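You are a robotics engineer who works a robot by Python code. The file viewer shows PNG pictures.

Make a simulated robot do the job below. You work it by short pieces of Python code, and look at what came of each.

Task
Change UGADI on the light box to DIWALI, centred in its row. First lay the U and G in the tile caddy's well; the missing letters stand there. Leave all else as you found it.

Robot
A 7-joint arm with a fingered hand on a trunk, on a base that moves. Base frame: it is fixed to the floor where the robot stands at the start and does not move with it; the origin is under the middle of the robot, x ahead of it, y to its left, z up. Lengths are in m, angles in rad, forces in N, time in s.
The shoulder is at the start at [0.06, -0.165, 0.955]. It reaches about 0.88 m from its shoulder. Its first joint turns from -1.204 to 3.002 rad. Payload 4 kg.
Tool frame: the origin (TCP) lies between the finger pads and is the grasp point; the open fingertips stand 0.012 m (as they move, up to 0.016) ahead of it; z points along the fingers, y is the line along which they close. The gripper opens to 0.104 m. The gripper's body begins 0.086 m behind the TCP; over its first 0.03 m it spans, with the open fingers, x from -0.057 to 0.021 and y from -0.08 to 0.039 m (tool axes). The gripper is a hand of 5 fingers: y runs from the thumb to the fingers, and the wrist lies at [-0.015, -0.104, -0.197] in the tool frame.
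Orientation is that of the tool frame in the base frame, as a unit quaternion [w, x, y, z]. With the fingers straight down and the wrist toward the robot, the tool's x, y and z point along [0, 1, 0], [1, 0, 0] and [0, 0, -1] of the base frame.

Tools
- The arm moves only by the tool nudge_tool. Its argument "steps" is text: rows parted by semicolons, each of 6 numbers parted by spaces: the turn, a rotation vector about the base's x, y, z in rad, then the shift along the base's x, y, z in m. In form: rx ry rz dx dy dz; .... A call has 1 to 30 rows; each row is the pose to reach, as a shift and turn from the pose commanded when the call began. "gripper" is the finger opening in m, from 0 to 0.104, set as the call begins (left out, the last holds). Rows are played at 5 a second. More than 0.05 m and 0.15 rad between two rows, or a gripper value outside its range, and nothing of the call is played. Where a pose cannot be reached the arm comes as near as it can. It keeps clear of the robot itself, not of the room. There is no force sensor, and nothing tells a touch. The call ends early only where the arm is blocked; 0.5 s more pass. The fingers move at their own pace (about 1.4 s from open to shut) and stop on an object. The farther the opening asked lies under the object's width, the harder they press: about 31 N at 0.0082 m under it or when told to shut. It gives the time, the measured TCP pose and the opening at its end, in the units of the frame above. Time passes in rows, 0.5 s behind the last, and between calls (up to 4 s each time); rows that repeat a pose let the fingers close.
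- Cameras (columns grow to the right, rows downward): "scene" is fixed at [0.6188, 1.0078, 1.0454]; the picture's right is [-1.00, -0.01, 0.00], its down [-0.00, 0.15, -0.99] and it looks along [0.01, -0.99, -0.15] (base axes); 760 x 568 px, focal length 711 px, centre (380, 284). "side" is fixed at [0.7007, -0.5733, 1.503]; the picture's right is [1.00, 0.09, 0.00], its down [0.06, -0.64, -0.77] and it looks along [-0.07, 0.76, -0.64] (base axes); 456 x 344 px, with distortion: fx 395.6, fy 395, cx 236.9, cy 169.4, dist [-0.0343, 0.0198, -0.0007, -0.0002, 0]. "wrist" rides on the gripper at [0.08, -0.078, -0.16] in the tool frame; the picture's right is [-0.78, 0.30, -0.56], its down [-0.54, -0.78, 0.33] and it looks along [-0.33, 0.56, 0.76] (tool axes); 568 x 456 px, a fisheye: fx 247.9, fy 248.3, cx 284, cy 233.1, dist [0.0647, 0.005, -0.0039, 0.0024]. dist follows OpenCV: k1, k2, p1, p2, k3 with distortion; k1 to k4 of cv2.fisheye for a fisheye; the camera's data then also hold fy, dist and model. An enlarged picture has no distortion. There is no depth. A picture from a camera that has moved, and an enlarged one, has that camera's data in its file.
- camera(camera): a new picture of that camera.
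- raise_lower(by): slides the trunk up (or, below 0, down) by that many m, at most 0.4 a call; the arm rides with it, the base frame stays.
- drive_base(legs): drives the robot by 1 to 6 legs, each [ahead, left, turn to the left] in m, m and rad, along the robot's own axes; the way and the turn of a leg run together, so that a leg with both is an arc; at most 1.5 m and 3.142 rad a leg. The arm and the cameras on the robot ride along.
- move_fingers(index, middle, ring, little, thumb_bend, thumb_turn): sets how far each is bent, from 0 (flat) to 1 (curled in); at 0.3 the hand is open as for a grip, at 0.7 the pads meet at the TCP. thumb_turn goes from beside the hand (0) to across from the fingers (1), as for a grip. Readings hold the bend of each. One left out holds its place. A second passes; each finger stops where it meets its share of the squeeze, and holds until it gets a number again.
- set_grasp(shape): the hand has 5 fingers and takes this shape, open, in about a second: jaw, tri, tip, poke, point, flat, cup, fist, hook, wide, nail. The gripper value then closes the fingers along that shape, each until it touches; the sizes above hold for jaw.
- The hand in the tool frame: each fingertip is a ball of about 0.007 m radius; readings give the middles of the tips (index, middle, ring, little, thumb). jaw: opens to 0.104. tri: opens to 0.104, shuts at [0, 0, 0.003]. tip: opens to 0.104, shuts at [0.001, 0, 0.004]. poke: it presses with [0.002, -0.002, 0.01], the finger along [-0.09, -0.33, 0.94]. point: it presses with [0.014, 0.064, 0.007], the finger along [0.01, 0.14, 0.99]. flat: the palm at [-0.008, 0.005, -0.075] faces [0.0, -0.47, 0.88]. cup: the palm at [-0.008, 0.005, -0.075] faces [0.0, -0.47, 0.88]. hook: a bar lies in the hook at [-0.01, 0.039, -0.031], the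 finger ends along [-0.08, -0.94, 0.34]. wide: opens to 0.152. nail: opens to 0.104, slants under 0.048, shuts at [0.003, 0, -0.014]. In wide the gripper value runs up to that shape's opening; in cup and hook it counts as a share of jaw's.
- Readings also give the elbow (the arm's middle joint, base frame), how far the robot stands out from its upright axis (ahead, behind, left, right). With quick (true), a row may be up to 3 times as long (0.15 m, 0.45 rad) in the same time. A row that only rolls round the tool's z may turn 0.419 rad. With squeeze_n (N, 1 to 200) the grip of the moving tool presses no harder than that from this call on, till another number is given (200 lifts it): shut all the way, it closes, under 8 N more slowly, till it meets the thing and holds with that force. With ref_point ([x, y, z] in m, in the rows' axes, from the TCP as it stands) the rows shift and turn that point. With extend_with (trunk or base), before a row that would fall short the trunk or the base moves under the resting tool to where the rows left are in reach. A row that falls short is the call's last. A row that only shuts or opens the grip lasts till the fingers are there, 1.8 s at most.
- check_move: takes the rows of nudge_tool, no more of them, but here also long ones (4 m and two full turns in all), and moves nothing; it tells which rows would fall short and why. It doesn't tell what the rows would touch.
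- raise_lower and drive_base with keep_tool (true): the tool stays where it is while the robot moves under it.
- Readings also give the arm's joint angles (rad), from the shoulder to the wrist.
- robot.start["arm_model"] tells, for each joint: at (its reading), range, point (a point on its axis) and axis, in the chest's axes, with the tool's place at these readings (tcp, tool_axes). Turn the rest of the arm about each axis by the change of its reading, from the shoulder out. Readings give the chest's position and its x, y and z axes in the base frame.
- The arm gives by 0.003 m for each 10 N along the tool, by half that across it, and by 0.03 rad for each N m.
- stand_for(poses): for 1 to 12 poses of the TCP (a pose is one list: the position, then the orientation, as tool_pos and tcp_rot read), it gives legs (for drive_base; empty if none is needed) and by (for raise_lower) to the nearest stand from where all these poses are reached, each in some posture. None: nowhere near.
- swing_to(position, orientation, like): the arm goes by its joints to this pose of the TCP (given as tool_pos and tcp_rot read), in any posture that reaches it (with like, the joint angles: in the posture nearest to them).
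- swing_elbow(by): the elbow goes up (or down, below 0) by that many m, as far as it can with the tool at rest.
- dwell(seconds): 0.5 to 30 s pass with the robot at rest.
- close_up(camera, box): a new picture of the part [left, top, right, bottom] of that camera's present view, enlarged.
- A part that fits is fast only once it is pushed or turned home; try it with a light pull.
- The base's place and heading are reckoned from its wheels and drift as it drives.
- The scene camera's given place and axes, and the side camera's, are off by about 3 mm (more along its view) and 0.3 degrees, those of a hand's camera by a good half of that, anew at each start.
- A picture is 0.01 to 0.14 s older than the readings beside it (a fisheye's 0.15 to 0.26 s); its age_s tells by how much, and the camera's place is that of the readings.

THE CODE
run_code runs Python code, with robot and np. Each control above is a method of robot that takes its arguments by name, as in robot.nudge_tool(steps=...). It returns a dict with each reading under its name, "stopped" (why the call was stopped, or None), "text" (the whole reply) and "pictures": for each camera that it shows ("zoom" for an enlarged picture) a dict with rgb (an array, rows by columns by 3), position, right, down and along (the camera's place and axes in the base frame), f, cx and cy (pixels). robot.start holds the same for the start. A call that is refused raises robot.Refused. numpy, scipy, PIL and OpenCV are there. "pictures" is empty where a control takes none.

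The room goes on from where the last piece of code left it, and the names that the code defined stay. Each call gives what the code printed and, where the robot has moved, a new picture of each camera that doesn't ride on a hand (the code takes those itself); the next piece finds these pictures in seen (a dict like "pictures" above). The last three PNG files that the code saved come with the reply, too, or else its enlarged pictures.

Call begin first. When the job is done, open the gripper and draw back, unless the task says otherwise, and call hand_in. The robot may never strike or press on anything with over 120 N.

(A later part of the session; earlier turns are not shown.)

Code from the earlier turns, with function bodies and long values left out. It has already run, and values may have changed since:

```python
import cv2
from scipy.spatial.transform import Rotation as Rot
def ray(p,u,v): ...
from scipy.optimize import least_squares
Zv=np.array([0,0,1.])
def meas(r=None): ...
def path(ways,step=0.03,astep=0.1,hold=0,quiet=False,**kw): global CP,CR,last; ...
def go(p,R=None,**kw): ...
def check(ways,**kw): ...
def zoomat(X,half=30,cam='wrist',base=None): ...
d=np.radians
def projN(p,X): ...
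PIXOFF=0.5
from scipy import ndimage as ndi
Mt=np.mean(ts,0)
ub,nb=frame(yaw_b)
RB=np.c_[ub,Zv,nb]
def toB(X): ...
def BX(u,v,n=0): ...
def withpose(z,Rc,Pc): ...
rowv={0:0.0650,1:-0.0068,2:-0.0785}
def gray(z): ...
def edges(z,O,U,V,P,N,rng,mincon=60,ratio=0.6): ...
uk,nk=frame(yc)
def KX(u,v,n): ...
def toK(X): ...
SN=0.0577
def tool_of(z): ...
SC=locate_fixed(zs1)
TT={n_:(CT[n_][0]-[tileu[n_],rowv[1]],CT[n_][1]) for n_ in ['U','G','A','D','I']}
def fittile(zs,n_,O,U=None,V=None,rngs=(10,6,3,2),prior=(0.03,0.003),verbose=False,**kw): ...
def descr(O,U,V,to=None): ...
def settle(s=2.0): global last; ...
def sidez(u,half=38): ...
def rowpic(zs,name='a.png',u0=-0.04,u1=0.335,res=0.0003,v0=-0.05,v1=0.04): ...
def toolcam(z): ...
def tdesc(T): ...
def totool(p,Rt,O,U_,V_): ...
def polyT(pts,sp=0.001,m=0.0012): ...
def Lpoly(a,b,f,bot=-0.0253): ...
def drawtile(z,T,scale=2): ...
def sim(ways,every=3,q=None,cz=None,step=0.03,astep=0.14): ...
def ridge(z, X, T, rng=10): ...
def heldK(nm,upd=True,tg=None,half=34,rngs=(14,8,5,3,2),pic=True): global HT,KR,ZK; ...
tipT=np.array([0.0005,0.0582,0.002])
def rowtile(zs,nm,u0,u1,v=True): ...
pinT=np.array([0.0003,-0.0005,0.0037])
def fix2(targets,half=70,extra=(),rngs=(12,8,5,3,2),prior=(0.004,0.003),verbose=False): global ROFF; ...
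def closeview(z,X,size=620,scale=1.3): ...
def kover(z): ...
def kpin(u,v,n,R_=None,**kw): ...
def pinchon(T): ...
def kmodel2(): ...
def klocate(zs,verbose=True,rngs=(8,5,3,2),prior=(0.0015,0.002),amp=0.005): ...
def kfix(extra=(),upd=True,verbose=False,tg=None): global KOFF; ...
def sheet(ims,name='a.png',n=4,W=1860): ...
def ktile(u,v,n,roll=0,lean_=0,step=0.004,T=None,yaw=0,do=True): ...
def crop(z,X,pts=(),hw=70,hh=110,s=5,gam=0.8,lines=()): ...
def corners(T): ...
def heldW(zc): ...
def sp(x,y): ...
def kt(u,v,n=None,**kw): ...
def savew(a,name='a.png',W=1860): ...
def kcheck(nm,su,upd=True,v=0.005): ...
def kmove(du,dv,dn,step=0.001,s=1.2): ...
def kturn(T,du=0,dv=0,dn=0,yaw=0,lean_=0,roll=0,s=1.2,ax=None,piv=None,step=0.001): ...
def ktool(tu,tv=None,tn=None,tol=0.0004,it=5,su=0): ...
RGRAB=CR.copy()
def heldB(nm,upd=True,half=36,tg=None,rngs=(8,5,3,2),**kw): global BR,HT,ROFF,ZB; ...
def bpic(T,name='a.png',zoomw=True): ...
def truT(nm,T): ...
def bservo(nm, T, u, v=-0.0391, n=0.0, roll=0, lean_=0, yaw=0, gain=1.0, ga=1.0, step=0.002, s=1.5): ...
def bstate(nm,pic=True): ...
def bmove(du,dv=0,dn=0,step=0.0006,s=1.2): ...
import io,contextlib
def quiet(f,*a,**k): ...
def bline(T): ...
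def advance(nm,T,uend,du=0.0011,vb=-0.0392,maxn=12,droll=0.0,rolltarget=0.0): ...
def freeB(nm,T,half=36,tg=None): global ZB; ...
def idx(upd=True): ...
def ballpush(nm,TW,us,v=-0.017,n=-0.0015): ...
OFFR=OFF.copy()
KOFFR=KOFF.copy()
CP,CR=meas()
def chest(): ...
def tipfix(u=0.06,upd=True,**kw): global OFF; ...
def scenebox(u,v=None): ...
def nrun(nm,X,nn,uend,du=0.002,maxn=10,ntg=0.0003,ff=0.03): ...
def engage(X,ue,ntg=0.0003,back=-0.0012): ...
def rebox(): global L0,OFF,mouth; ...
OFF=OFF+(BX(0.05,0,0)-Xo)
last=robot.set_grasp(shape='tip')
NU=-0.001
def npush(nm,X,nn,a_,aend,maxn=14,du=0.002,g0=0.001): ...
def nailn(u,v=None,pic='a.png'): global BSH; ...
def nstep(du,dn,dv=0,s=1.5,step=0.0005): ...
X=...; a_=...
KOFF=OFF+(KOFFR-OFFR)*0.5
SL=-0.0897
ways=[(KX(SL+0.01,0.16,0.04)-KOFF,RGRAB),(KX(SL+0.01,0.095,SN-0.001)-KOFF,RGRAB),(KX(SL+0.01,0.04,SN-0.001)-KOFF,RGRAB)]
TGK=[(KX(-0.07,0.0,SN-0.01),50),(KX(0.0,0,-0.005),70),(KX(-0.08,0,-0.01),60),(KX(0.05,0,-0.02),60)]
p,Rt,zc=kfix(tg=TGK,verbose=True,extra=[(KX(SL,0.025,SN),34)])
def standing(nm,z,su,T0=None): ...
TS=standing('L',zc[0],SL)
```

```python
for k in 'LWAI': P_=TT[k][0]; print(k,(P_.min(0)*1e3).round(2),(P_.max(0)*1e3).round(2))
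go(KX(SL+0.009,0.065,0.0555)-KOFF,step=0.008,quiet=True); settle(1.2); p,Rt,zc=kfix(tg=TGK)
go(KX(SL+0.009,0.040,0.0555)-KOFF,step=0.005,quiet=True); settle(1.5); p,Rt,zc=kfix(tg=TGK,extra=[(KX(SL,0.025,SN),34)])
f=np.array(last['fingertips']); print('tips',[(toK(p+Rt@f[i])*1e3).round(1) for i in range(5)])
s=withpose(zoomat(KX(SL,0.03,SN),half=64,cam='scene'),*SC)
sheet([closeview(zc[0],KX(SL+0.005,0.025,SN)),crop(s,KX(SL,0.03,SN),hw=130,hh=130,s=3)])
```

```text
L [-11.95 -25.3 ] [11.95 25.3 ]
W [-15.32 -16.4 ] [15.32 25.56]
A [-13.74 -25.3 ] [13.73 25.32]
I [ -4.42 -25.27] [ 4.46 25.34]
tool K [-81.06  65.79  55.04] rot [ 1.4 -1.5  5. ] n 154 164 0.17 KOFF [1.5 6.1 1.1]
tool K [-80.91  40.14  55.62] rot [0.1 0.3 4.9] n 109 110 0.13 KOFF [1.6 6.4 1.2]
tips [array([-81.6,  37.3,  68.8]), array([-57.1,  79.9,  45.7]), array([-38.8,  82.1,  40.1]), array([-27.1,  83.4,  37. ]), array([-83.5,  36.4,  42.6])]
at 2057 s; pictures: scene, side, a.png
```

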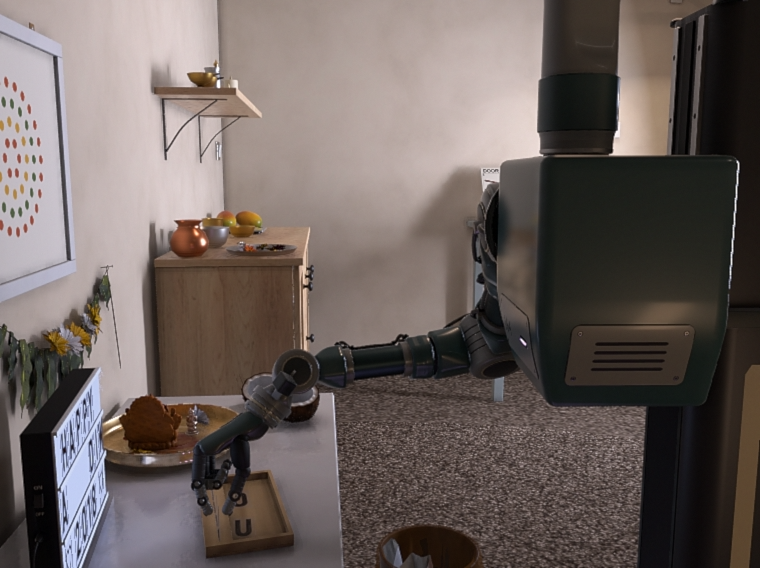

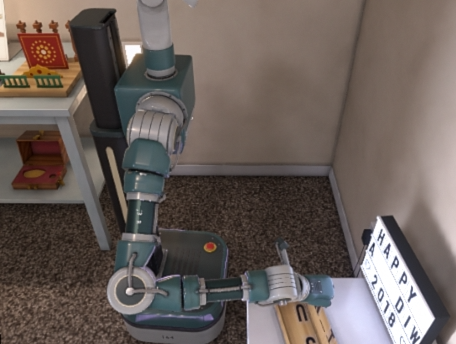

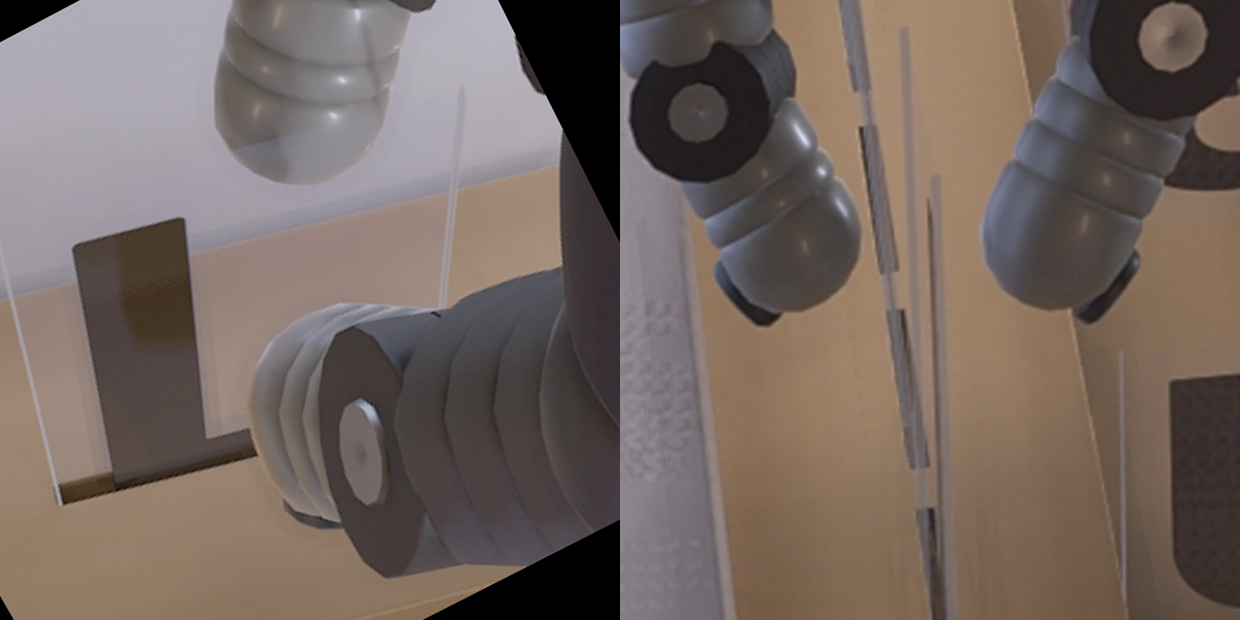

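```python
PP=np.array([0.0013,0.0002,0.0037])
def inhand(nm,zs,T0,rngs=(14,8,5,3,2),prior=(0.08,0.002),sn=0.0003,useridge=True,**kw):
    kw={**dict(mincon=12,ratio=0.85),**kw}; zt=[toolcam(z) for z in zs]; P,N=TT[nm]; O0,U0,V0=T0; N0=np.cross(V0,U0); O0=O0+N0*((PP-O0)@N0); x=np.zeros(7)
    def fr(x):
        Rm=Rot.from_rotvec(x[:3]).as_matrix(); return PP+Rm@(O0-PP+x[3]*U0+x[4]*V0+x[5]*N0),Rm@U0,Rm@V0
    vs=np.arange(-0.030,0.0301,0.003); E=np.array([(a,b) for a in (-0.017,0.017) for b in vs])
    for rng in rngs:
        O,U_,V_=fr(x); ee=[(z,)+edges(z,O,U_,V_,P,N,rng,**kw) for z in zt]; ee=[e for e in ee if len(e[1])]
        if not ee: raise RuntimeError('no edges')
        rr=[(z,)+ridge(z,O+E[:,:1]*U_+E[:,1:]*V_,V_,rng=max(rng,4)) for z in zt] if useridge and rng<=8 else []; rr=[r for r in rr if len(r[1])]
        s=max(1,rng/3)*1.5
        def raw(x):
            O,U_,V_=fr(x)
            return np.concatenate([(((projN(z,O+P[i,:1]*U_+P[i,1:]*V_)-q)*m).sum(1)+x[6])/0.3 for z,i,q,m in ee]+[((projN(z,O+E[i,:1]*U_+E[i,1:]*V_)-q)*m).sum(1)/0.4 for z,i,q,m in rr])
        def f(x):
            r=raw(x); return np.r_[np.sign(r)*s*np.sqrt(np.log1p((r/s)**2))/2.5,x[:3]/prior[0],x[3:5]/prior[1],x[5]/sn,x[6]/0.3]
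        x=least_squares(f,x,x_scale=[1e-3]*6+[0.3]).x
    r=raw(x)*0.3; inl=np.abs(r)<0.8
    return fr(x),{'n':int(inl.sum()),'of':len(r),'rms':float(np.sqrt(np.mean(r[inl]**2))),'x':x,'nr':sum(len(a[1]) for a in rr)}
go(CP,gripper=0.006,hold=3,quiet=True,squeeze_n=3); settle(1)
go(CP,gripper=0.0,hold=6,quiet=True,squeeze_n=3); settle(1.5)
p,Rt,zc=kfix(tg=TGK); V_=Rot.from_rotvec(d(2.5)*uk).as_matrix()@Zv
HT=totool(p,Rt,KX(SL-0.0003,0.0201,0.0563),uk,V_); ims=[heldK('L',tg=TGK)]; pinchon(HT)
kmove(0,0.008,0.0008,step=0.002); kmove(0,0.014,0.0005,step=0.002); ims.append(heldK('L',tg=TGK)); pinchon(HT)
ims.append(heldK('L',tg=TGK,half=40)); pinchon(HT); print(tdesc(HT))
s=withpose(zoomat(KX(SL,0.03,SN),half=64,cam='scene'),*SC); s['cx']-=1.5; s['cy']+=0.75
ims.append(crop(s,KX(SL,0.035,SN),[corners(heldW(ZK))],hw=200,hh=200,s=2))
sheet(ims,n=2)
```

```text
tool K [-80.94  40.21  55.6 ] rot [0.2 0.4 4.9] n 120 121 0.09 KOFF [1.5 6.4 1.3]
tool K [-80.95  40.17  55.59] rot [0.  0.3 5. ] n 140 140 0.16 KOFF [1.5 6.4 1.3]
  tile c [-90.75  24.71  57.  ] roll 0.28 yaw -0.07 lean 0.24 corners [array([-107.59,   -8.38,   56.88]), array([-73.6 ,  -8.21,  56.84])] 188 203 0.2 | in hand [ 3.5 -1.1 18. ]
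  contacts on tile [array([ 7.7, 12.5,  6.1]), array([ 7.4, 12. , -5.9])]
tool K [-79.86  60.98  56.76] rot [0.8 0.  5.6] n 216 233 0.18 KOFF [1.7 5.3 0.1]
  tile c [-89.84  45.7   58.2 ] roll -0.10 yaw 0.19 lean -0.24 corners [array([-106.89,   12.73,   58.29]), array([-72.89,  12.67,  58.4 ])] 191 211 0.13 | in hand [ 3.8 -1.  17.9]
  contacts on tile [array([ 7.8, 12.3,  6.1]), array([ 8.2, 11.6, -6.5])]
tool K [-79.85  61.1   56.76] rot [1.3 0.  5.5] n 218 240 0.18 KOFF [1.7 5.3 0.2]
  tile c [-89.77  45.99  58.07] roll -0.11 yaw 0.18 lean -0.24 corners [array([-106.83,   13.02,   58.16]), array([-72.83,  12.96,  58.26])] 191 210 0.11 | in hand [ 3.7 -1.1 17.7]
  contacts on tile [array([ 7.8, 12.1,  6.2]), array([ 8.1, 11.4, -6.4])]
O [ 3.74 -1.14 17.7 ]  U [-0.924  0.146 -0.354] V [ 0.366  0.064 -0.928]
at 2069 s; pictures: scene, side, a.png
```

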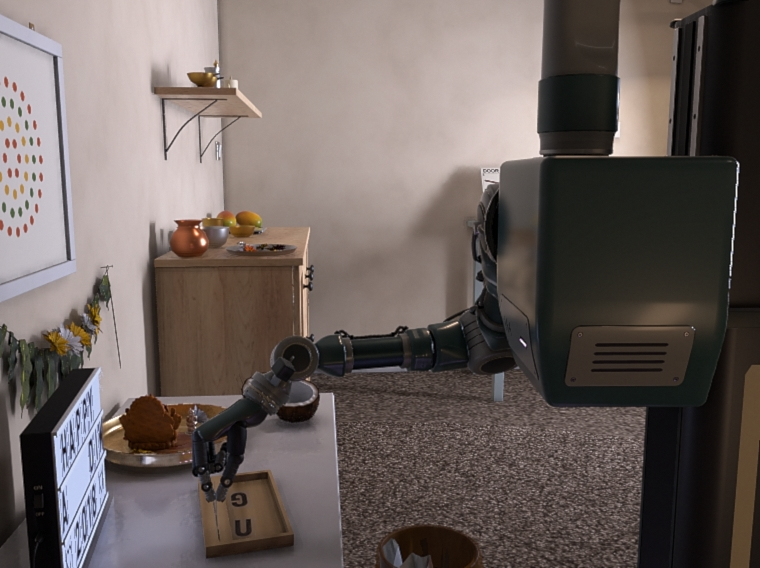

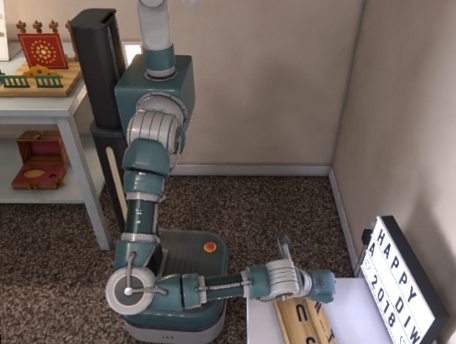

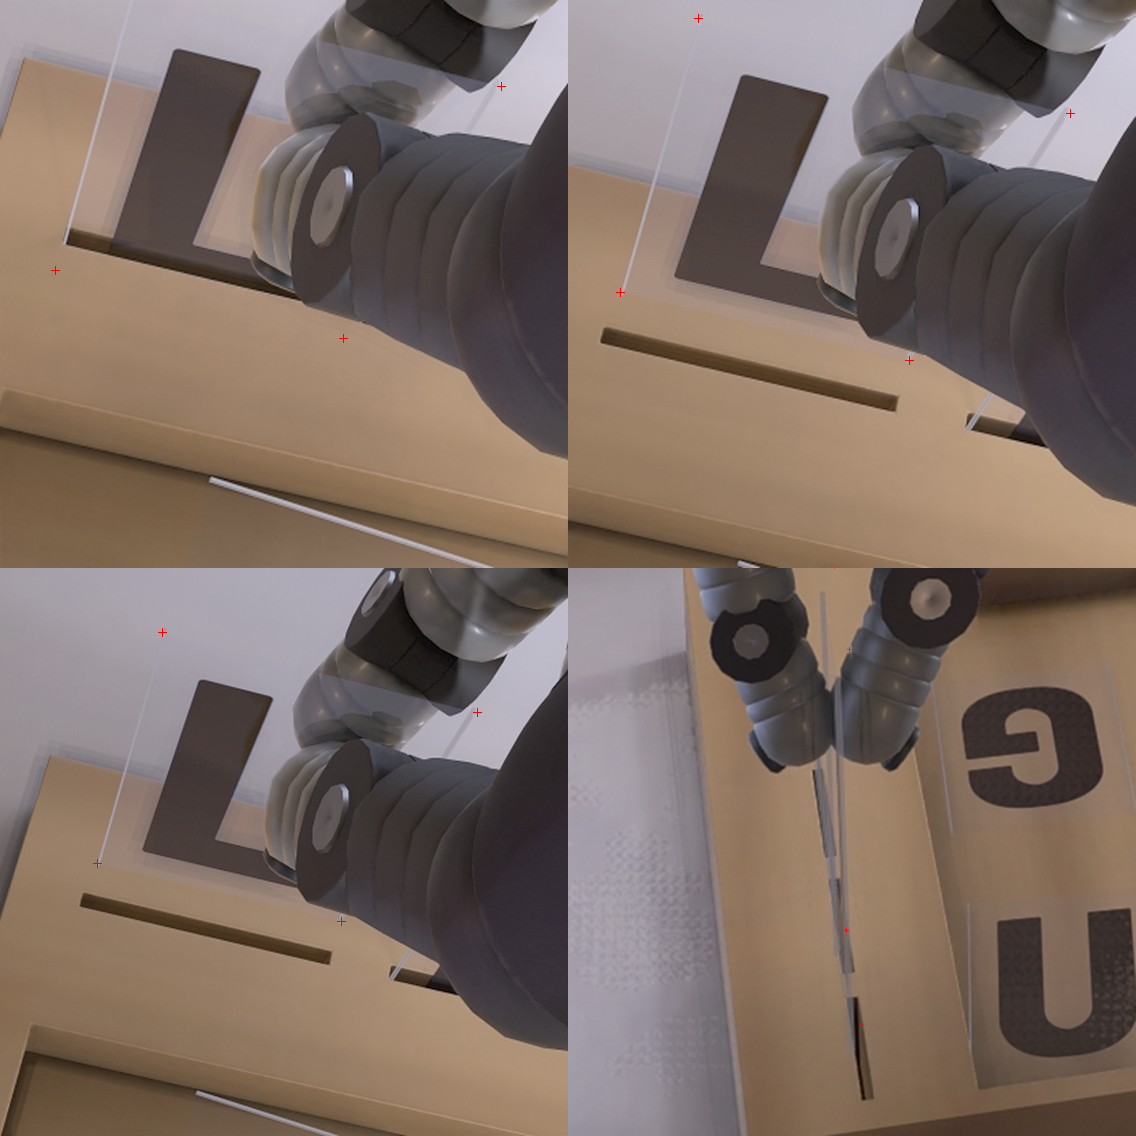

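```python
Tw=heldW(ZK); cs=corners(Tw); zw=ZK[0]
def gcrop(z,X,hw=20,s=10,gam=0.8):
    c=projN(z,np.array(X)[None])[0]; x0=int(c[0]-hw); y0=int(c[1]-hw); im=cv2.copyMakeBorder(np.asarray(z['rgb']).astype(np.uint8),400,400,400,400,cv2.BORDER_CONSTANT)[y0+400:y0+400+2*hw,x0+400:x0+400+2*hw].astype(float)
    lo,hi=np.percentile(im,1),np.percentile(im,99.5); im=cv2.resize(np.clip((im-lo)/(hi-lo+1e-6),0,1)*255,None,fx=s,fy=s,interpolation=cv2.INTER_CUBIC).clip(0,255).astype(np.uint8)
    for k in range(0,2*hw):
        if (x0+k)%5==0: cv2.line(im,(k*s,0),(k*s,8),(0,255,0),1)
        if (x0+k)%10==0: cv2.putText(im,str(x0+k),(k*s-10,22),0,0.4,(255,0,0),1)
        if (y0+k)%5==0: cv2.line(im,(0,k*s),(8,k*s),(0,255,0),1)
        if (y0+k)%10==0: cv2.putText(im,str(y0+k),(10,k*s+4),0,0.4,(255,0,0),1)
    return im,(x0,y0)
sh_=-0.0043*Zv+0.0015*nk
A_=[gcrop(zw,c) for c in cs]; B_=[gcrop(s,c+sh_) for c in cs]
print([a[1] for a in A_],[a[1] for a in B_])
savew(np.vstack([np.hstack([a[0] for a in A_]),np.hstack([a[0] for a in B_])]))
```

```text
[(77, 275), (142, 44), (321, 333), (457, 124)] [(359, 359), (351, 95), (349, 292), (340, 36)]
at 2069 s; pictures: a.png
```

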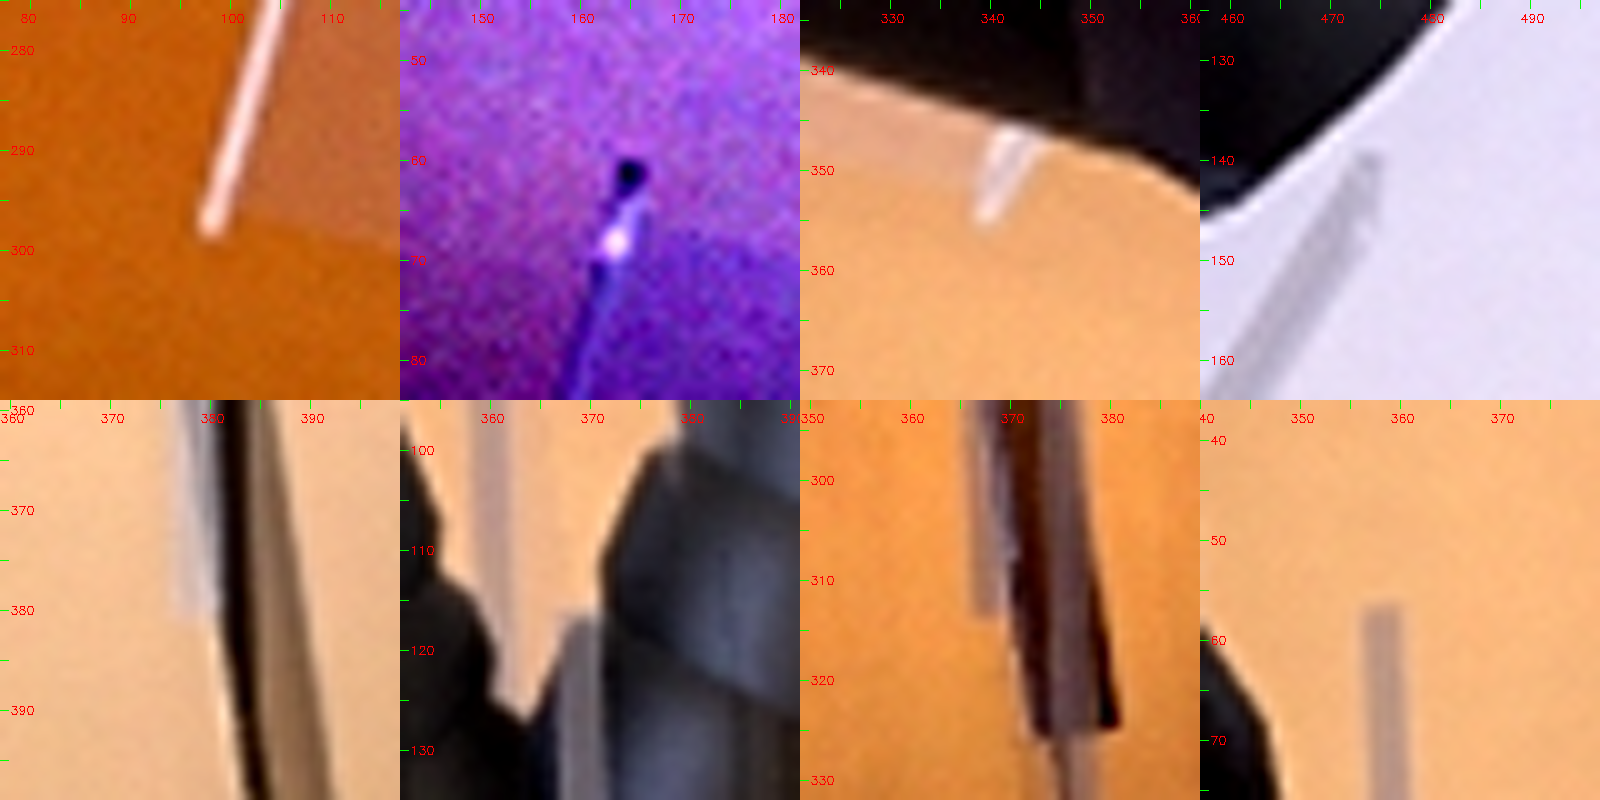

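```python
def cornerfit(T,obs):
    O,U_,V_=T
    def fr(x): Rm=Rot.from_rotvec(x[:3]).as_matrix(); return O+x[3:],Rm@U_,Rm@V_
    def f(x):
        c=np.array(corners(fr(x))); return np.concatenate([(projN(z,c[i])-np.array(q)).ravel() for z,i,q in obs])
    r=least_squares(f,np.zeros(6),x_scale=1e-3); print('res',r.fun.round(1)); return fr(r.x)
TLt=cornerfit(Tw,[(zw,[0,1,2,3],[(98.7,295.6),(164.2,64.5),(340.3,352.7),(473,143.5)]),(s,[0,1,2,3],[(378.6,381.5),(369.3,116.6),(367.7,314),(358.1,56.5)])])
print(descr(*Tw,toK)); print(descr(*TLt,toK)); p,Rt=tool_of(zw); Ht=totool(p,Rt,*TLt); print(tdesc(Ht),'plane off PP',(PP-Ht[0])@np.cross(Ht[2],Ht[1])*1e3)
P_,N_=TT['L']; 
# where do the letter edges lie in the true plane?
i,q,m=edges(zw,*Tw,P_,N_,3,mincon=12,ratio=0.85); Q=[]
for a in q:
    o,dd=ray(zw,*a); Nn=np.cross(TLt[1],TLt[2]); X_=o+dd*((TLt[0]-o)@Nn)/(dd@Nn); Q.append([(X_-TLt[0])@TLt[1],(X_-TLt[0])@TLt[2]])
Q=np.array(Q)
for nrm in ([-1,0],[1,0],[0,1],[0,-1]):
    k=(N_[i]@nrm>0.95); ax=0 if nrm[0] else 1
    for val in np.unique(P_[i][k][:,ax].round(4)):
        kk=k&(np.abs(P_[i][:,ax]-val)<1e-4); print(nrm,'template %.2f'%(val*1e3),'true %.2f'%(np.median(Q[kk,ax])*1e3),'sd %.2f'%(Q[kk,ax].std()*1e3),kk.sum())
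```

```text
res [ 0.9  0.3  0.9  1.5 -1.5 -0.3 -1.8  0.4 -0.5 -1.9 -2.2 -0.5 -0.  -1.2
 -1.2  0.4]
c [-89.77  45.99  58.07] roll -0.11 yaw 0.18 lean -0.24
c [-89.46  41.48  60.19] roll -0.14 yaw 0.20 lean 0.25
O [ 2.03  0.69 22.02]  U [-0.924  0.146 -0.353] V [ 0.366  0.073 -0.928] plane off PP -2.7685738169397682
[-1, 0] template -11.90 true -12.07 sd 0.01 81
[1, 0] template -3.60 true -3.58 sd 0.01 66
[0, 1] template -16.10 true -16.03 sd 0.34 11
[0, 1] template 25.30 true 25.31 sd 0.00 10
[0, -1] template -25.30 true -25.33 sd 0.15 34
at 2069 s; pictures: none, as the robot has not moved
```

```python
TT['L']=polyT(Lpoly(0.01207,-0.00358,-0.0160),sp=0.0006)
def inhand(nm,zs,T0,rngs=(14,8,5,3,2),prior=(0.08,0.002),sn=0.0005,useridge=True,**kw):
    kw={**dict(mincon=12,ratio=0.85),**kw}; zt=[toolcam(z) for z in zs]; P,N=TT[nm]; O0,U0,V0=T0; N0=np.cross(V0,U0); x=np.zeros(7)
    ft=np.array(last['fingertips']); PP=(ft[0]+ft[4])/2+0.0024*N0*np.sign(N0[1]); n0=(PP-O0)@N0; PP=PP-n0*N0
    def fr(x):
        Rm=Rot.from_rotvec(x[:3]).as_matrix(); return PP+Rm@(O0-PP+x[3]*U0+x[4]*V0+x[5]*N0),Rm@U0,Rm@V0
    vs=np.arange(-0.030,0.0301,0.003); E=np.array([(a,b) for a in (-0.01712,0.01712) for b in vs])
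    for rng in rngs:
        O,U_,V_=fr(x); ee=[(z,)+edges(z,O,U_,V_,P,N,rng,**kw) for z in zt]; ee=[e for e in ee if len(e[1])]
        if not ee: raise RuntimeError('no edges')
        rr=[(z,)+ridge(z,O+E[:,:1]*U_+E[:,1:]*V_,V_,rng=max(rng,4)) for z in zt] if useridge and rng<=8 else []; rr=[r for r in rr if len(r[1])]
        s=max(1,rng/3)*1.5
        def raw(x):
            O,U_,V_=fr(x)
            return np.concatenate([(((projN(z,O+P[i,:1]*U_+P[i,1:]*V_)-q)*m).sum(1)+x[6])/0.3 for z,i,q,m in ee]+[((projN(z,O+E[i,:1]*U_+E[i,1:]*V_)-q)*m).sum(1)/0.6 for z,i,q,m in rr])
        def f(x):
            r=raw(x); return np.r_[np.sign(r)*s*np.sqrt(np.log1p((r/s)**2))/2.5,x[:3]/prior[0],x[3:5]/prior[1],(x[5]-n0)/sn,x[6]/0.15]
        x=least_squares(f,x,x_scale=[1e-3]*6+[0.3]).x
    r=raw(x)*0.3; inl=np.abs(r)<0.8
    return fr(x),{'n':int(inl.sum()),'of':len(r),'rms':float(np.sqrt(np.mean(r[inl]**2))),'x':x,'nr':sum(len(a[1]) for a in rr)}
HT=Ht
for k in range(2): im=heldK('L',tg=TGK,half=38); pinchon(HT)
print('truth',descr(*TLt,toK))
def spat(u,v,n,psi=30,ln=-30,roll=0,T=None):
    # tool pose that puts the held tile's lower left corner at (u,v,n)
    Rm=Rot.from_rotvec(-d(psi)*Zv).as_matrix()@Rot.from_rotvec(-d(ln)*ub).as_matrix()@Rot.from_rotvec(-d(roll)*nb).as_matrix(); U_,V_=Rm@ub,Rm@Zv
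    O,Ut,Vt=HT if T is None else T; R_=np.c_[U_,V_,np.cross(U_,V_)]@np.c_[Ut,Vt,np.cross(Ut,Vt)].T
    return BX(u,v,n)-R_@(O-0.017*Ut-0.033*Vt)-OFF,R_
p_,R_=spat(0.045,-0.015,0); print('axes in box',(RB.T@R_).round(2)); print('V',(RB.T@R_@HT[2]).round(2),'U',(RB.T@R_@HT[1]).round(2))
for nm,x in [('cam',Mt),('wrist',[-0.015,-0.104,-0.197]),('pip',[0.006,0.032,-0.035]),('mcp',[0.01,0.04,-0.09]),('curl',[-0.05,0.04,-0.05]),('curl2',[-0.01,0.045,-0.045])]: print(nm,(toB(p_+OFF+R_@np.array(x))*1e3).round(0))
ways=[(CP+0.08*Zv,CR),spat(0.06,0.02,-0.07),spat(0.05,-0.015,-0.01)]; sim(ways,every=3);
```

```text
tool K [-79.88  61.    56.79] rot [ 1.1 -0.1  5.2] n 220 238 0.21 KOFF [1.7 5.3 0.1]
  tile c [-89.49  41.14  60.34] roll -0.16 yaw 0.20 lean 0.31 corners [array([-106.58,    8.19,   60.1 ]), array([-72.58,   8.09,  60.22])] 211 212 0.08 | in hand [ 1.9  0.8 22.2]
  contacts on tile [array([ 7.4, 16.9,  3.8]), array([ 7.8, 16.1, -8.7])]
tool K [-79.85  61.11  56.76] rot [1.3 0.  5.5] n 217 238 0.19 KOFF [1.7 5.3 0.2]
  tile c [-89.46  41.23  60.31] roll -0.18 yaw 0.22 lean 0.32 corners [array([-106.56,    8.29,   60.06]), array([-72.56,   8.18,  60.19])] 211 212 0.08 | in hand [ 1.9  0.8 22.3]
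  contacts on tile [array([ 7.4, 16.9,  3.8]), array([ 7.8, 16.1, -8.7])]
truth c [-89.46  41.48  60.19] roll -0.14 yaw 0.20 lean 0.25
axes in box [[-0.84  0.54 -0.02]
 [ 0.37  0.56 -0.74]
 [ 0.39  0.63  0.67]]
V [-0.25  0.87 -0.43] U [ 0.87  0.   -0.5 ]
cam [ -53.  134. -164.]
wrist [  14.  112. -243.]
pip [ 66.  75. -40.]
mcp [ 68. 122. -70.]
curl [118.  70. -66.]
curl2 [ 87.  84. -44.]
0 [-0.14  0.95 -0.02  1.88  1.21 -0.85  0.14] el [ 0.44 -0.13  0.79] wr [ 0.75 -0.06  0.78]
3 [-0.16  0.97  0.07  2.03  1.06 -0.86  0.38] el [ 0.44 -0.14  0.79] wr [ 0.74 -0.04  0.83]
6 [-0.16  0.61  0.07  2.15  0.38 -0.81  0.67] el [ 0.42 -0.05  0.71] wr [0.72 0.03 0.8 ]
9 [-0.09  0.26  0.02  2.07 -0.08 -0.69  0.74] el [0.43 0.06 0.66] wr [0.74 0.09 0.76]
11 [ 0.    0.2  -0.02  1.91 -0.14 -0.63  0.73] el [0.47 0.08 0.65] wr [0.77 0.11 0.74]
at 2069 s; pictures: 3107_zoom.png, 3108_zoom.png, 3109_zoom.png
```

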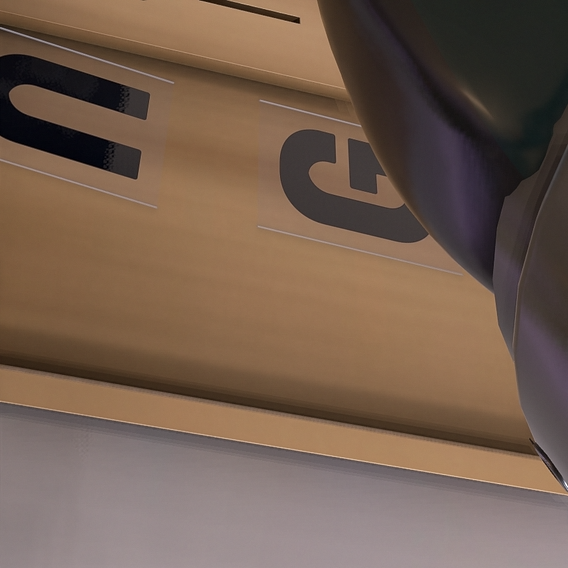

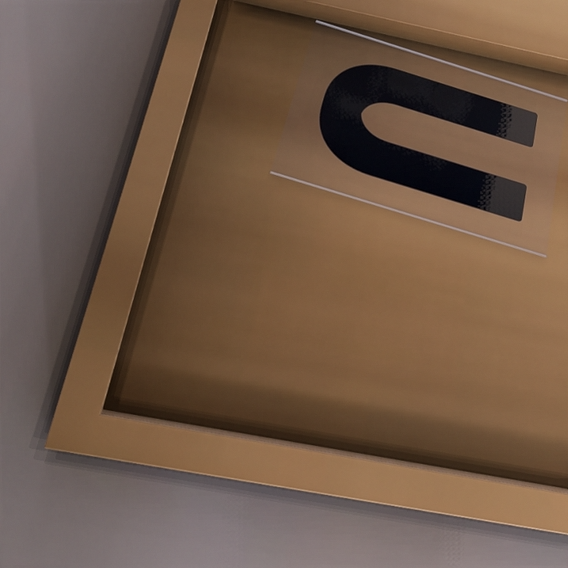

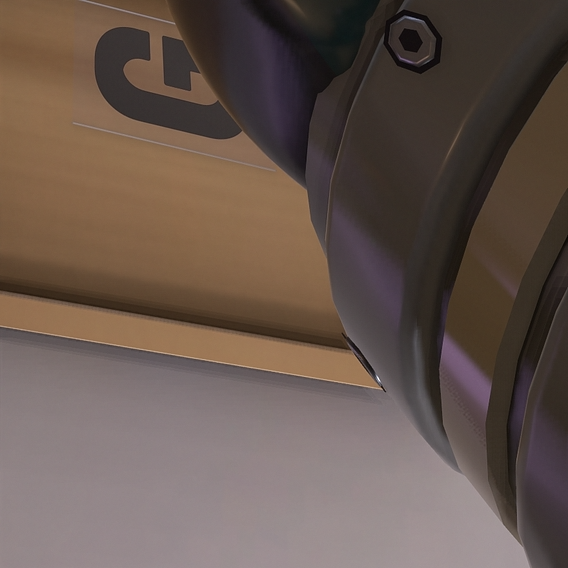

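```python
print(check(ways))
path(ways[:1],step=0.01,quiet=True); path(ways[1:2],step=0.02,astep=0.07); settle(1.5)
TGS=[BX(0.05,-0.078),BX(0.17,-0.078),BX(0.04,0.065)]
def sfix(nm,tg=None,pic=True,tgt=None,**kw):
    global HT,ZB,OFF
    pm,Rm=meas(); cT=corners(HT)[0]
    p,Rt,zc=fix2(tg or TGS,half=55,extra=[(pm+OFF+Rm@(HT[0]-0.01*HT[2]),40)],**kw); ZB=zc
    OFF=p+Rt@pinT-(CP+CR@pinT)
    HT,inf=inhand(nm,zc[-1:],HT,rngs=(10,6,3,2),prior=(0.05,0.0007),useridge=False)
    T=(p+Rt@HT[0],Rt@HT[1],Rt@HT[2]); c=toB(corners(T)[0]); dc=(p+Rt@corners(HT)[0]-p-Rt@corners(H0)[0])@RB
    print('corner',(c*1e3).round(2),'yield',(dc*1e3).round(2),'off',(OFF@RB*1e3).round(1),inf['n'],inf['of'],end=' ')
    return T,c
H0=HT; T,c=sfix('L',rngs=(18,12,8,5,3,2)); print(); H0=HT
go(*spat(0.05,-0.015,-0.010),step=0.008); settle(1.5); T,c=sfix('L'); print()
def spic(T,name='a.png'):
    cs=corners(T); c=toB(cs[0]); s,sh,info=scenebox(c[0],-0.0)
    a=crop(s,BX(c[0],c[1]+0.006,-0.002),[cs,[BX(c[0],c[1]+a,0.001) for a in (-0.004,0,0.004)]],hw=75,hh=75,s=4)
    sheet([closeview(ZB[-1],cs[0],size=600,scale=1.0),a,closeview(sidez(c[0]),cs[0],size=600,scale=2.2)],name)
    vd=(BX(c[0],0,0)-s['position'])@RB; return sh[2]-sh[0]*vd[2]/vd[0]
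print(spic(T)*1e3); a_=rowtile(ZB[-1:]+[sidez(0.02)],'A',0.01,0.03)
```

```text
every row is in reach
fingertips at the last pose, as now bent (base frame): [[0.989, 0.109, 0.656], [0.942, 0.094, 0.688], [0.932, 0.079, 0.687], [0.926, 0.069, 0.686], [0.979, 0.112, 0.65]]
at [0.9229 0.0868 0.6886] err mm [-1.6 -0.4 -1. ] rot [0.004 0.004 0.002] gap 0.0002 q [-0.145, 0.26, 0.07, 2.149, -0.023, -0.724, 0.696] chest z 0.9846
fit n 1739/1778 rms 0.32 [ 3.77 -3.58 -2.47 -0.97 -1.41  1.82] sd [0.06 0.24 0.18 0.05 0.01 0.03]
corner [ 59.33  16.96 -70.18] yield [ 0.17 -0.15  0.3 ] off [-7.1 -3.3  2. ] 196 198 
at [0.9822 0.1077 0.6573] err mm [ 1.1 -1.3 -0.2] rot [0.003 0.002 0.002] gap 0.0002 q [0.007, 0.229, -0.033, 1.92, -0.141, -0.648, 0.771] chest z 0.9846
fit n 1269/1412 rms 0.29 [ 4.36 -0.44 -4.02 -0.61 -1.28 -2.26] sd [0.07 0.18 0.16 0.03 0.01 0.02]
corner [ 50.27 -14.12  -9.28] yield [ 0.08 -0.01  0.06] off [-6.7 -2.3  2.9] 202 205 
-0.013827530715080173
A c [20.19 -6.61  0.35] roll 0.07 yaw -0.13 lean -0.05 144 146
at 2079 s; pictures: scene, side, a.png
```

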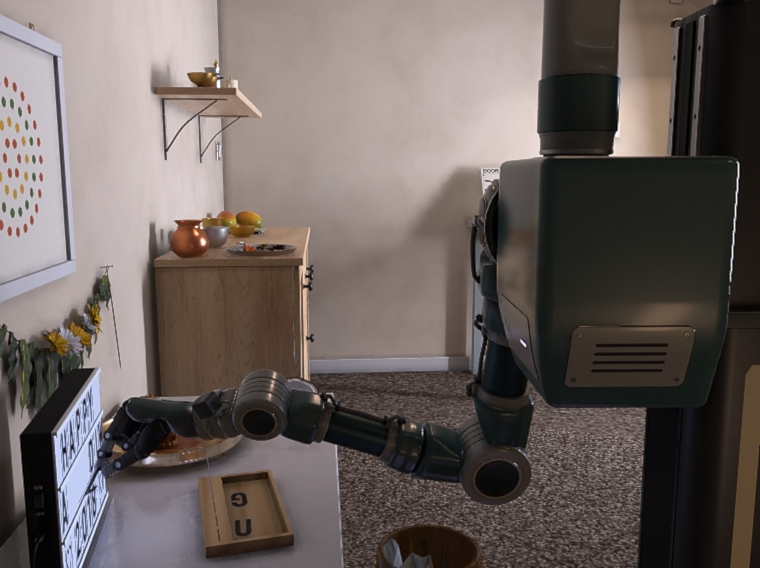

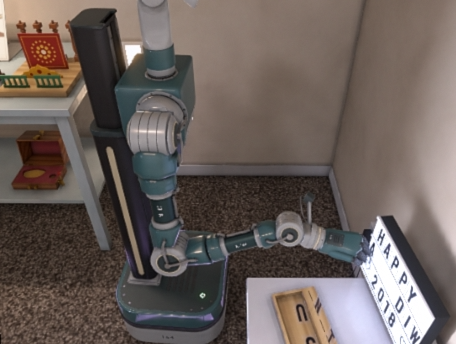

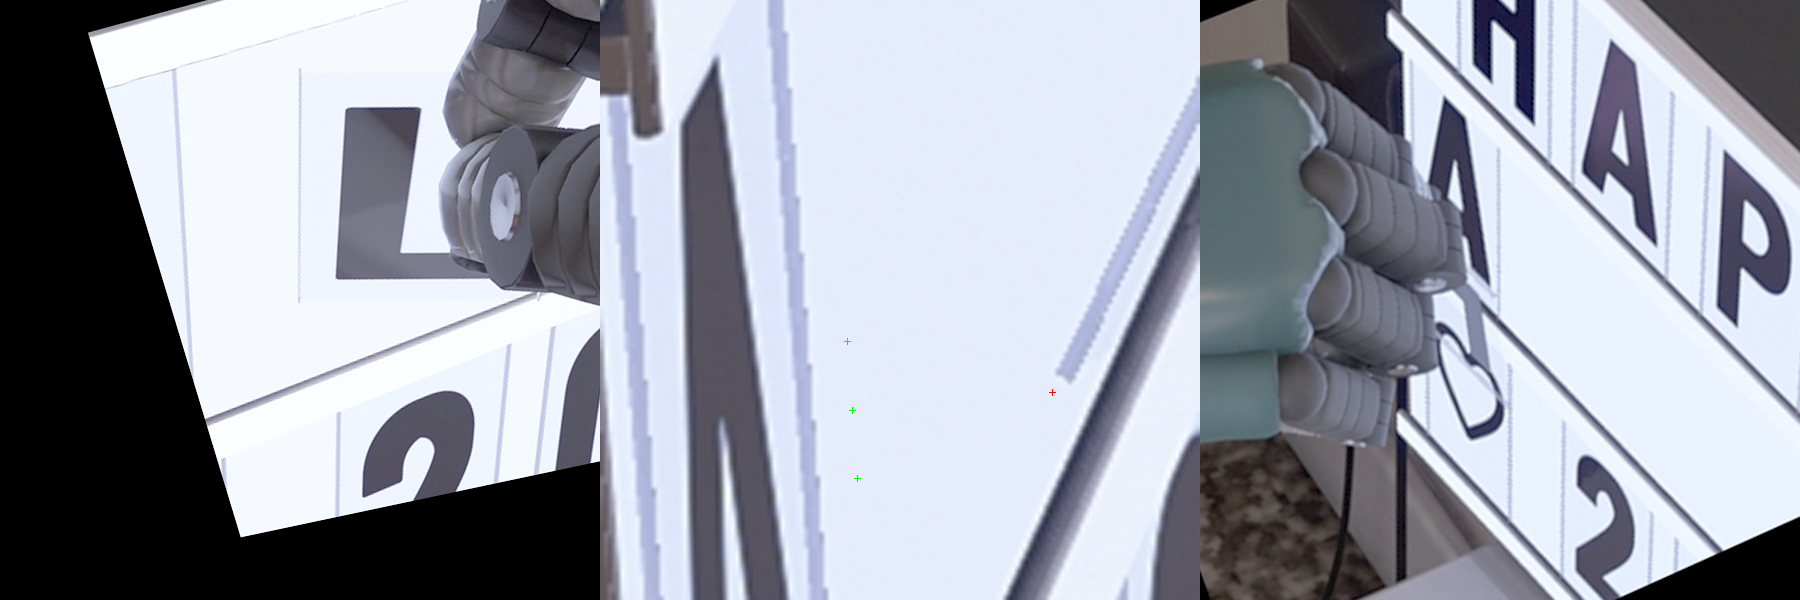

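```python
H0=HT
def sstep(nm,du,dn,dv=0,step=0.001,s=1.2,tile=None,u0=None):
    bmove(du,dv,dn,step=step,s=s); T,c=quiet_(sfix,nm); bs=spic(T); print('box %.2f'%(bs*1e3),end=' ')
    r=None
    if tile:
        r=quiet(rowtile,[sidez(u0)]+ZB[:-1],tile,max(-0.004,u0-0.012),u0+0.005); print(tile,'%.2f gap %.2f'%(r*1e3,(c[0]-r-0.017)*1e3),end='')
    print(); return T,c,r
def quiet_(f,*a,**k):
    b=io.StringIO()
    with contextlib.redirect_stdout(b): r=f(*a,**k)
    print(b.getvalue().splitlines()[-1],end=' '); return r
TGS=[BX(0.05,-0.078),BX(0.17,-0.078),BX(0.04,0.065),BX(0.015,-0.01)]
T,c,_=sstep('L',-0.003,0.007,step=0.002)
T,c,_=sstep('L',-0.002,0.0025)
T,c,a_=sstep('L',-0.002,0.002,tile='A',u0=a_)
```

```text
corner [ 47.74 -14.26  -2.17] yield [0. 0. 0.] off [-6.2 -2.4  3.1] 202 203  box 0.00 
corner [ 46.31 -14.21   0.37] yield [-0.    0.02 -0.01] off [-5.7 -2.4  3.1] 201 204  box 0.00 
corner [ 43.88 -13.77   1.87] yield [-0.01  0.02 -0.01] off [-6.  -1.9  2.7] 202 204  box 0.01 A 20.10 gap 6.78
at 2086 s; pictures: scene, side, a.png
```

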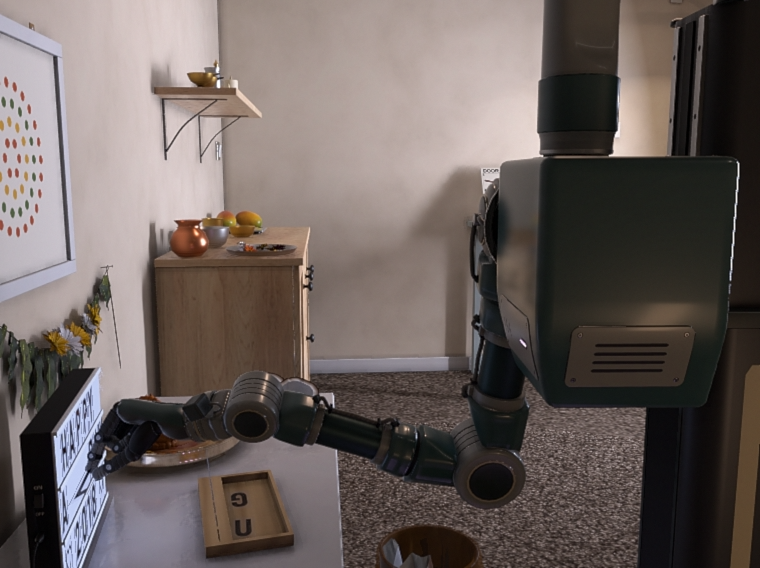

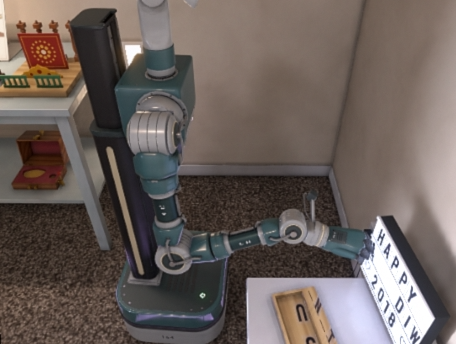

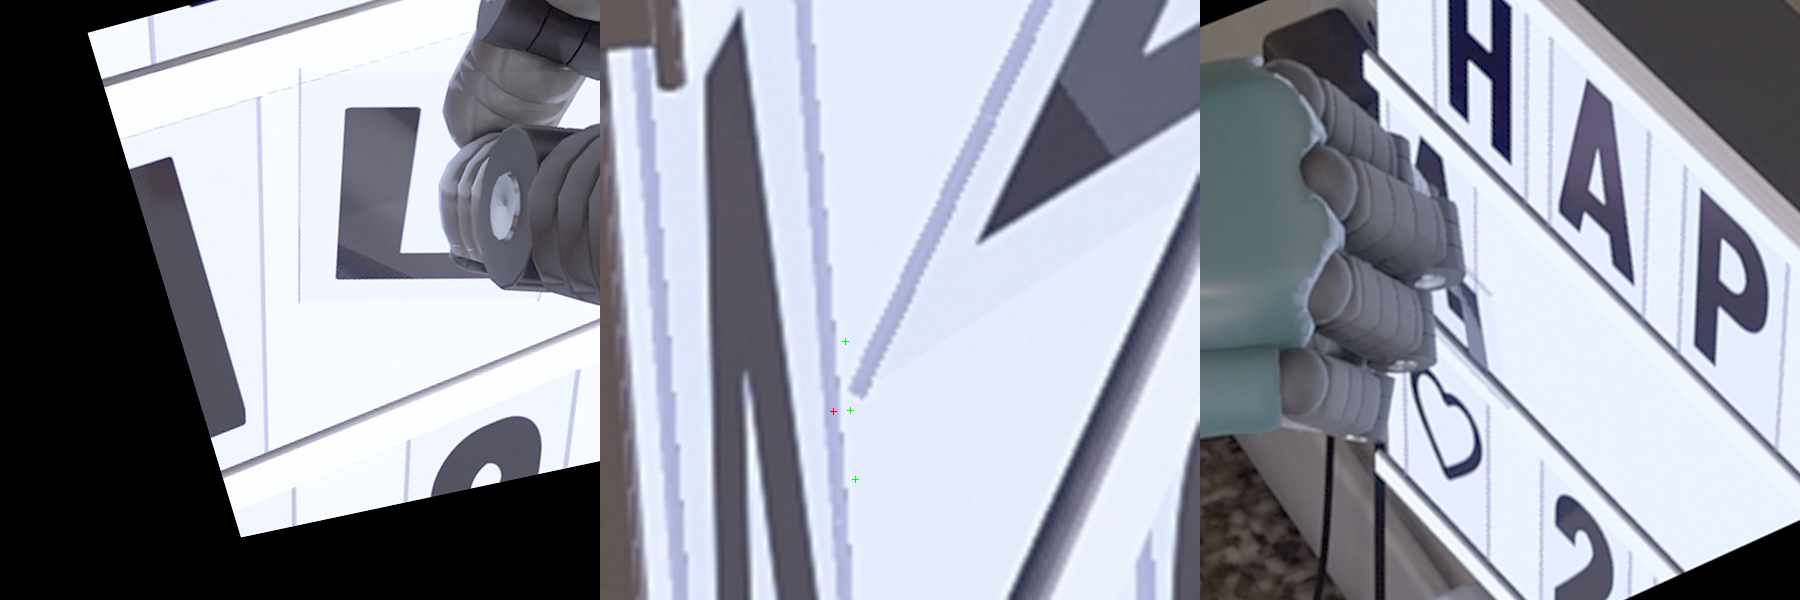

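```python
T,c,a_=sstep('L',-0.002,0.0012,tile='A',u0=a_)
T,c,a_=sstep('L',-0.004,0.0002,tile='A',u0=a_)
T,c,a_=sstep('L',-0.004,0.0,tile='A',u0=a_)
```

```text
corner [ 42.41 -15.36   1.88] yield [ 0.47 -0.77 -1.05] off [-6.  -2.7  2.5] 201 202  box 0.01 A 20.10 gap 5.31
corner [ 39.03 -14.37   1.85] yield [ 0.29 -0.69 -1.14] off [-5.1 -1.7  2.4] 202 204  box 0.01 A 20.06 gap 1.97
corner [ 33.77 -15.07   1.75] yield [ 0.23 -0.89 -1.53] off [-6.4 -2.2  2.7] 201 204  box 0.01 A 15.16 gap 1.62
at 2093 s; pictures: scene, side, a.png
```

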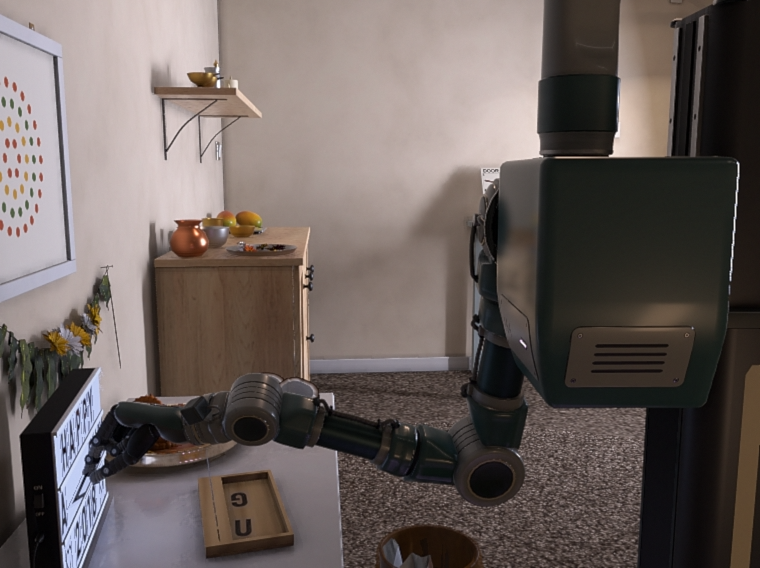

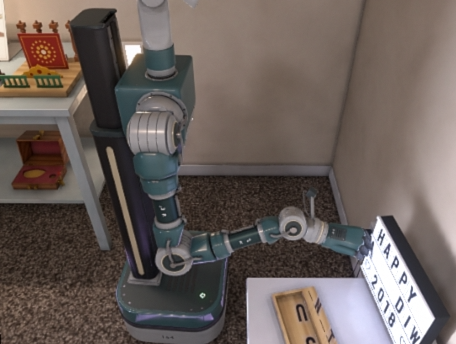

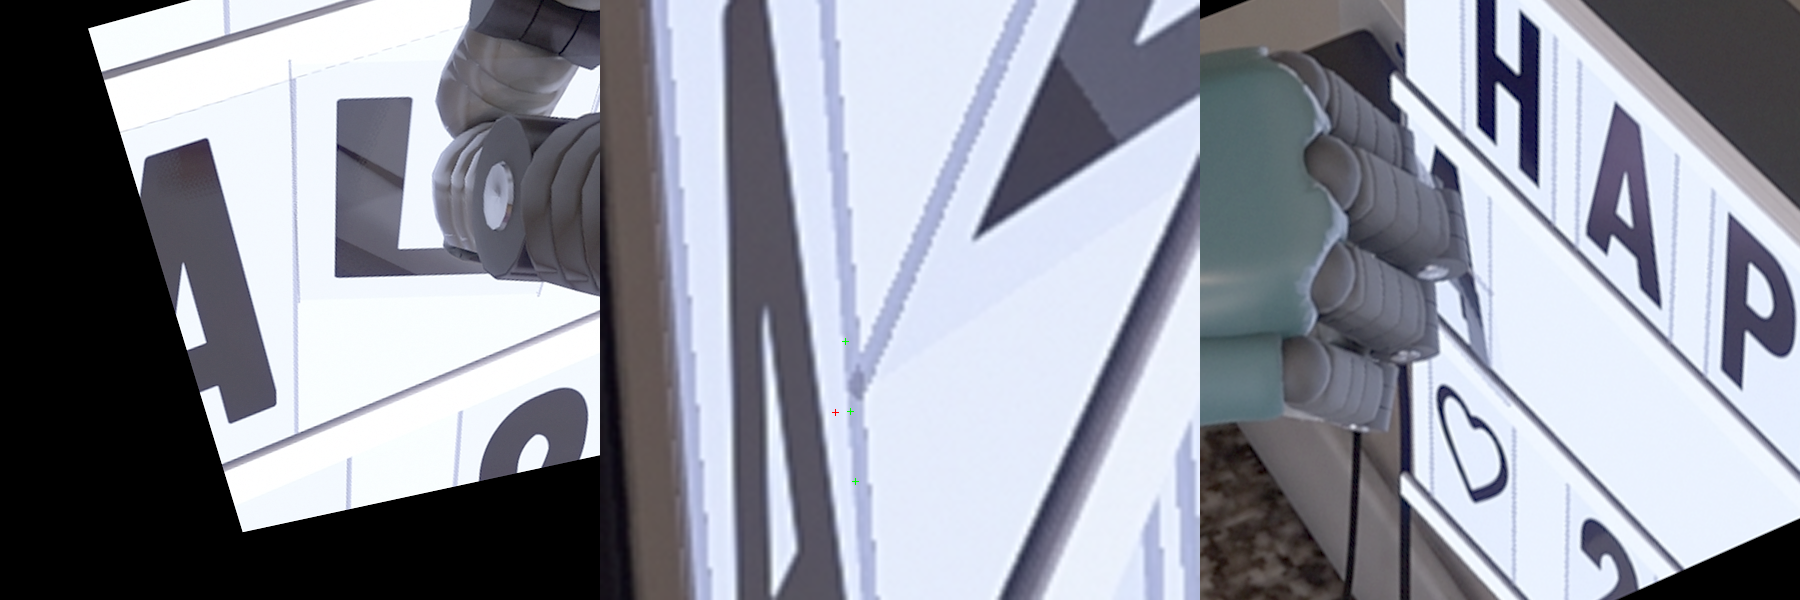

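```python
for k in range(7):
    rem=a_-0.0020
    if rem<0.0006: break
    du=min(0.005,max(0.0006,rem*0.55))
    T,c,a_=sstep('L',-du,0.0,tile='A',u0=a_-du*0.5)
rowpic(ZB[:-1],'b.png',u0=-0.03,u1=0.1,res=0.0002);
```

```text
corner [ 29.73 -14.27   1.77] yield [ 0.04 -0.53 -1.06] off [-5.2 -1.8  2.2] 202 205  box 0.04 A 11.16 gap 1.57
corner [ 25.18 -15.39   1.74] yield [ 0.58 -1.   -1.6 ] off [-5.3 -2.5  2.7] 201 203  box 0.04 A 6.56 gap 1.62
corner [ 21.42 -15.18   1.73] yield [ 0.21 -1.24 -1.96] off [-6.1 -2.   3.1] 205 207  box 0.09 A 2.68 gap 1.74
corner [ 21.1  -15.65   1.78] yield [ 0.34 -1.05 -1.77] off [-6.  -2.7  3. ] 202 206  box 0.09 A 2.28 gap 1.82
at 2102 s; pictures: scene, side, a.png, b.png
```

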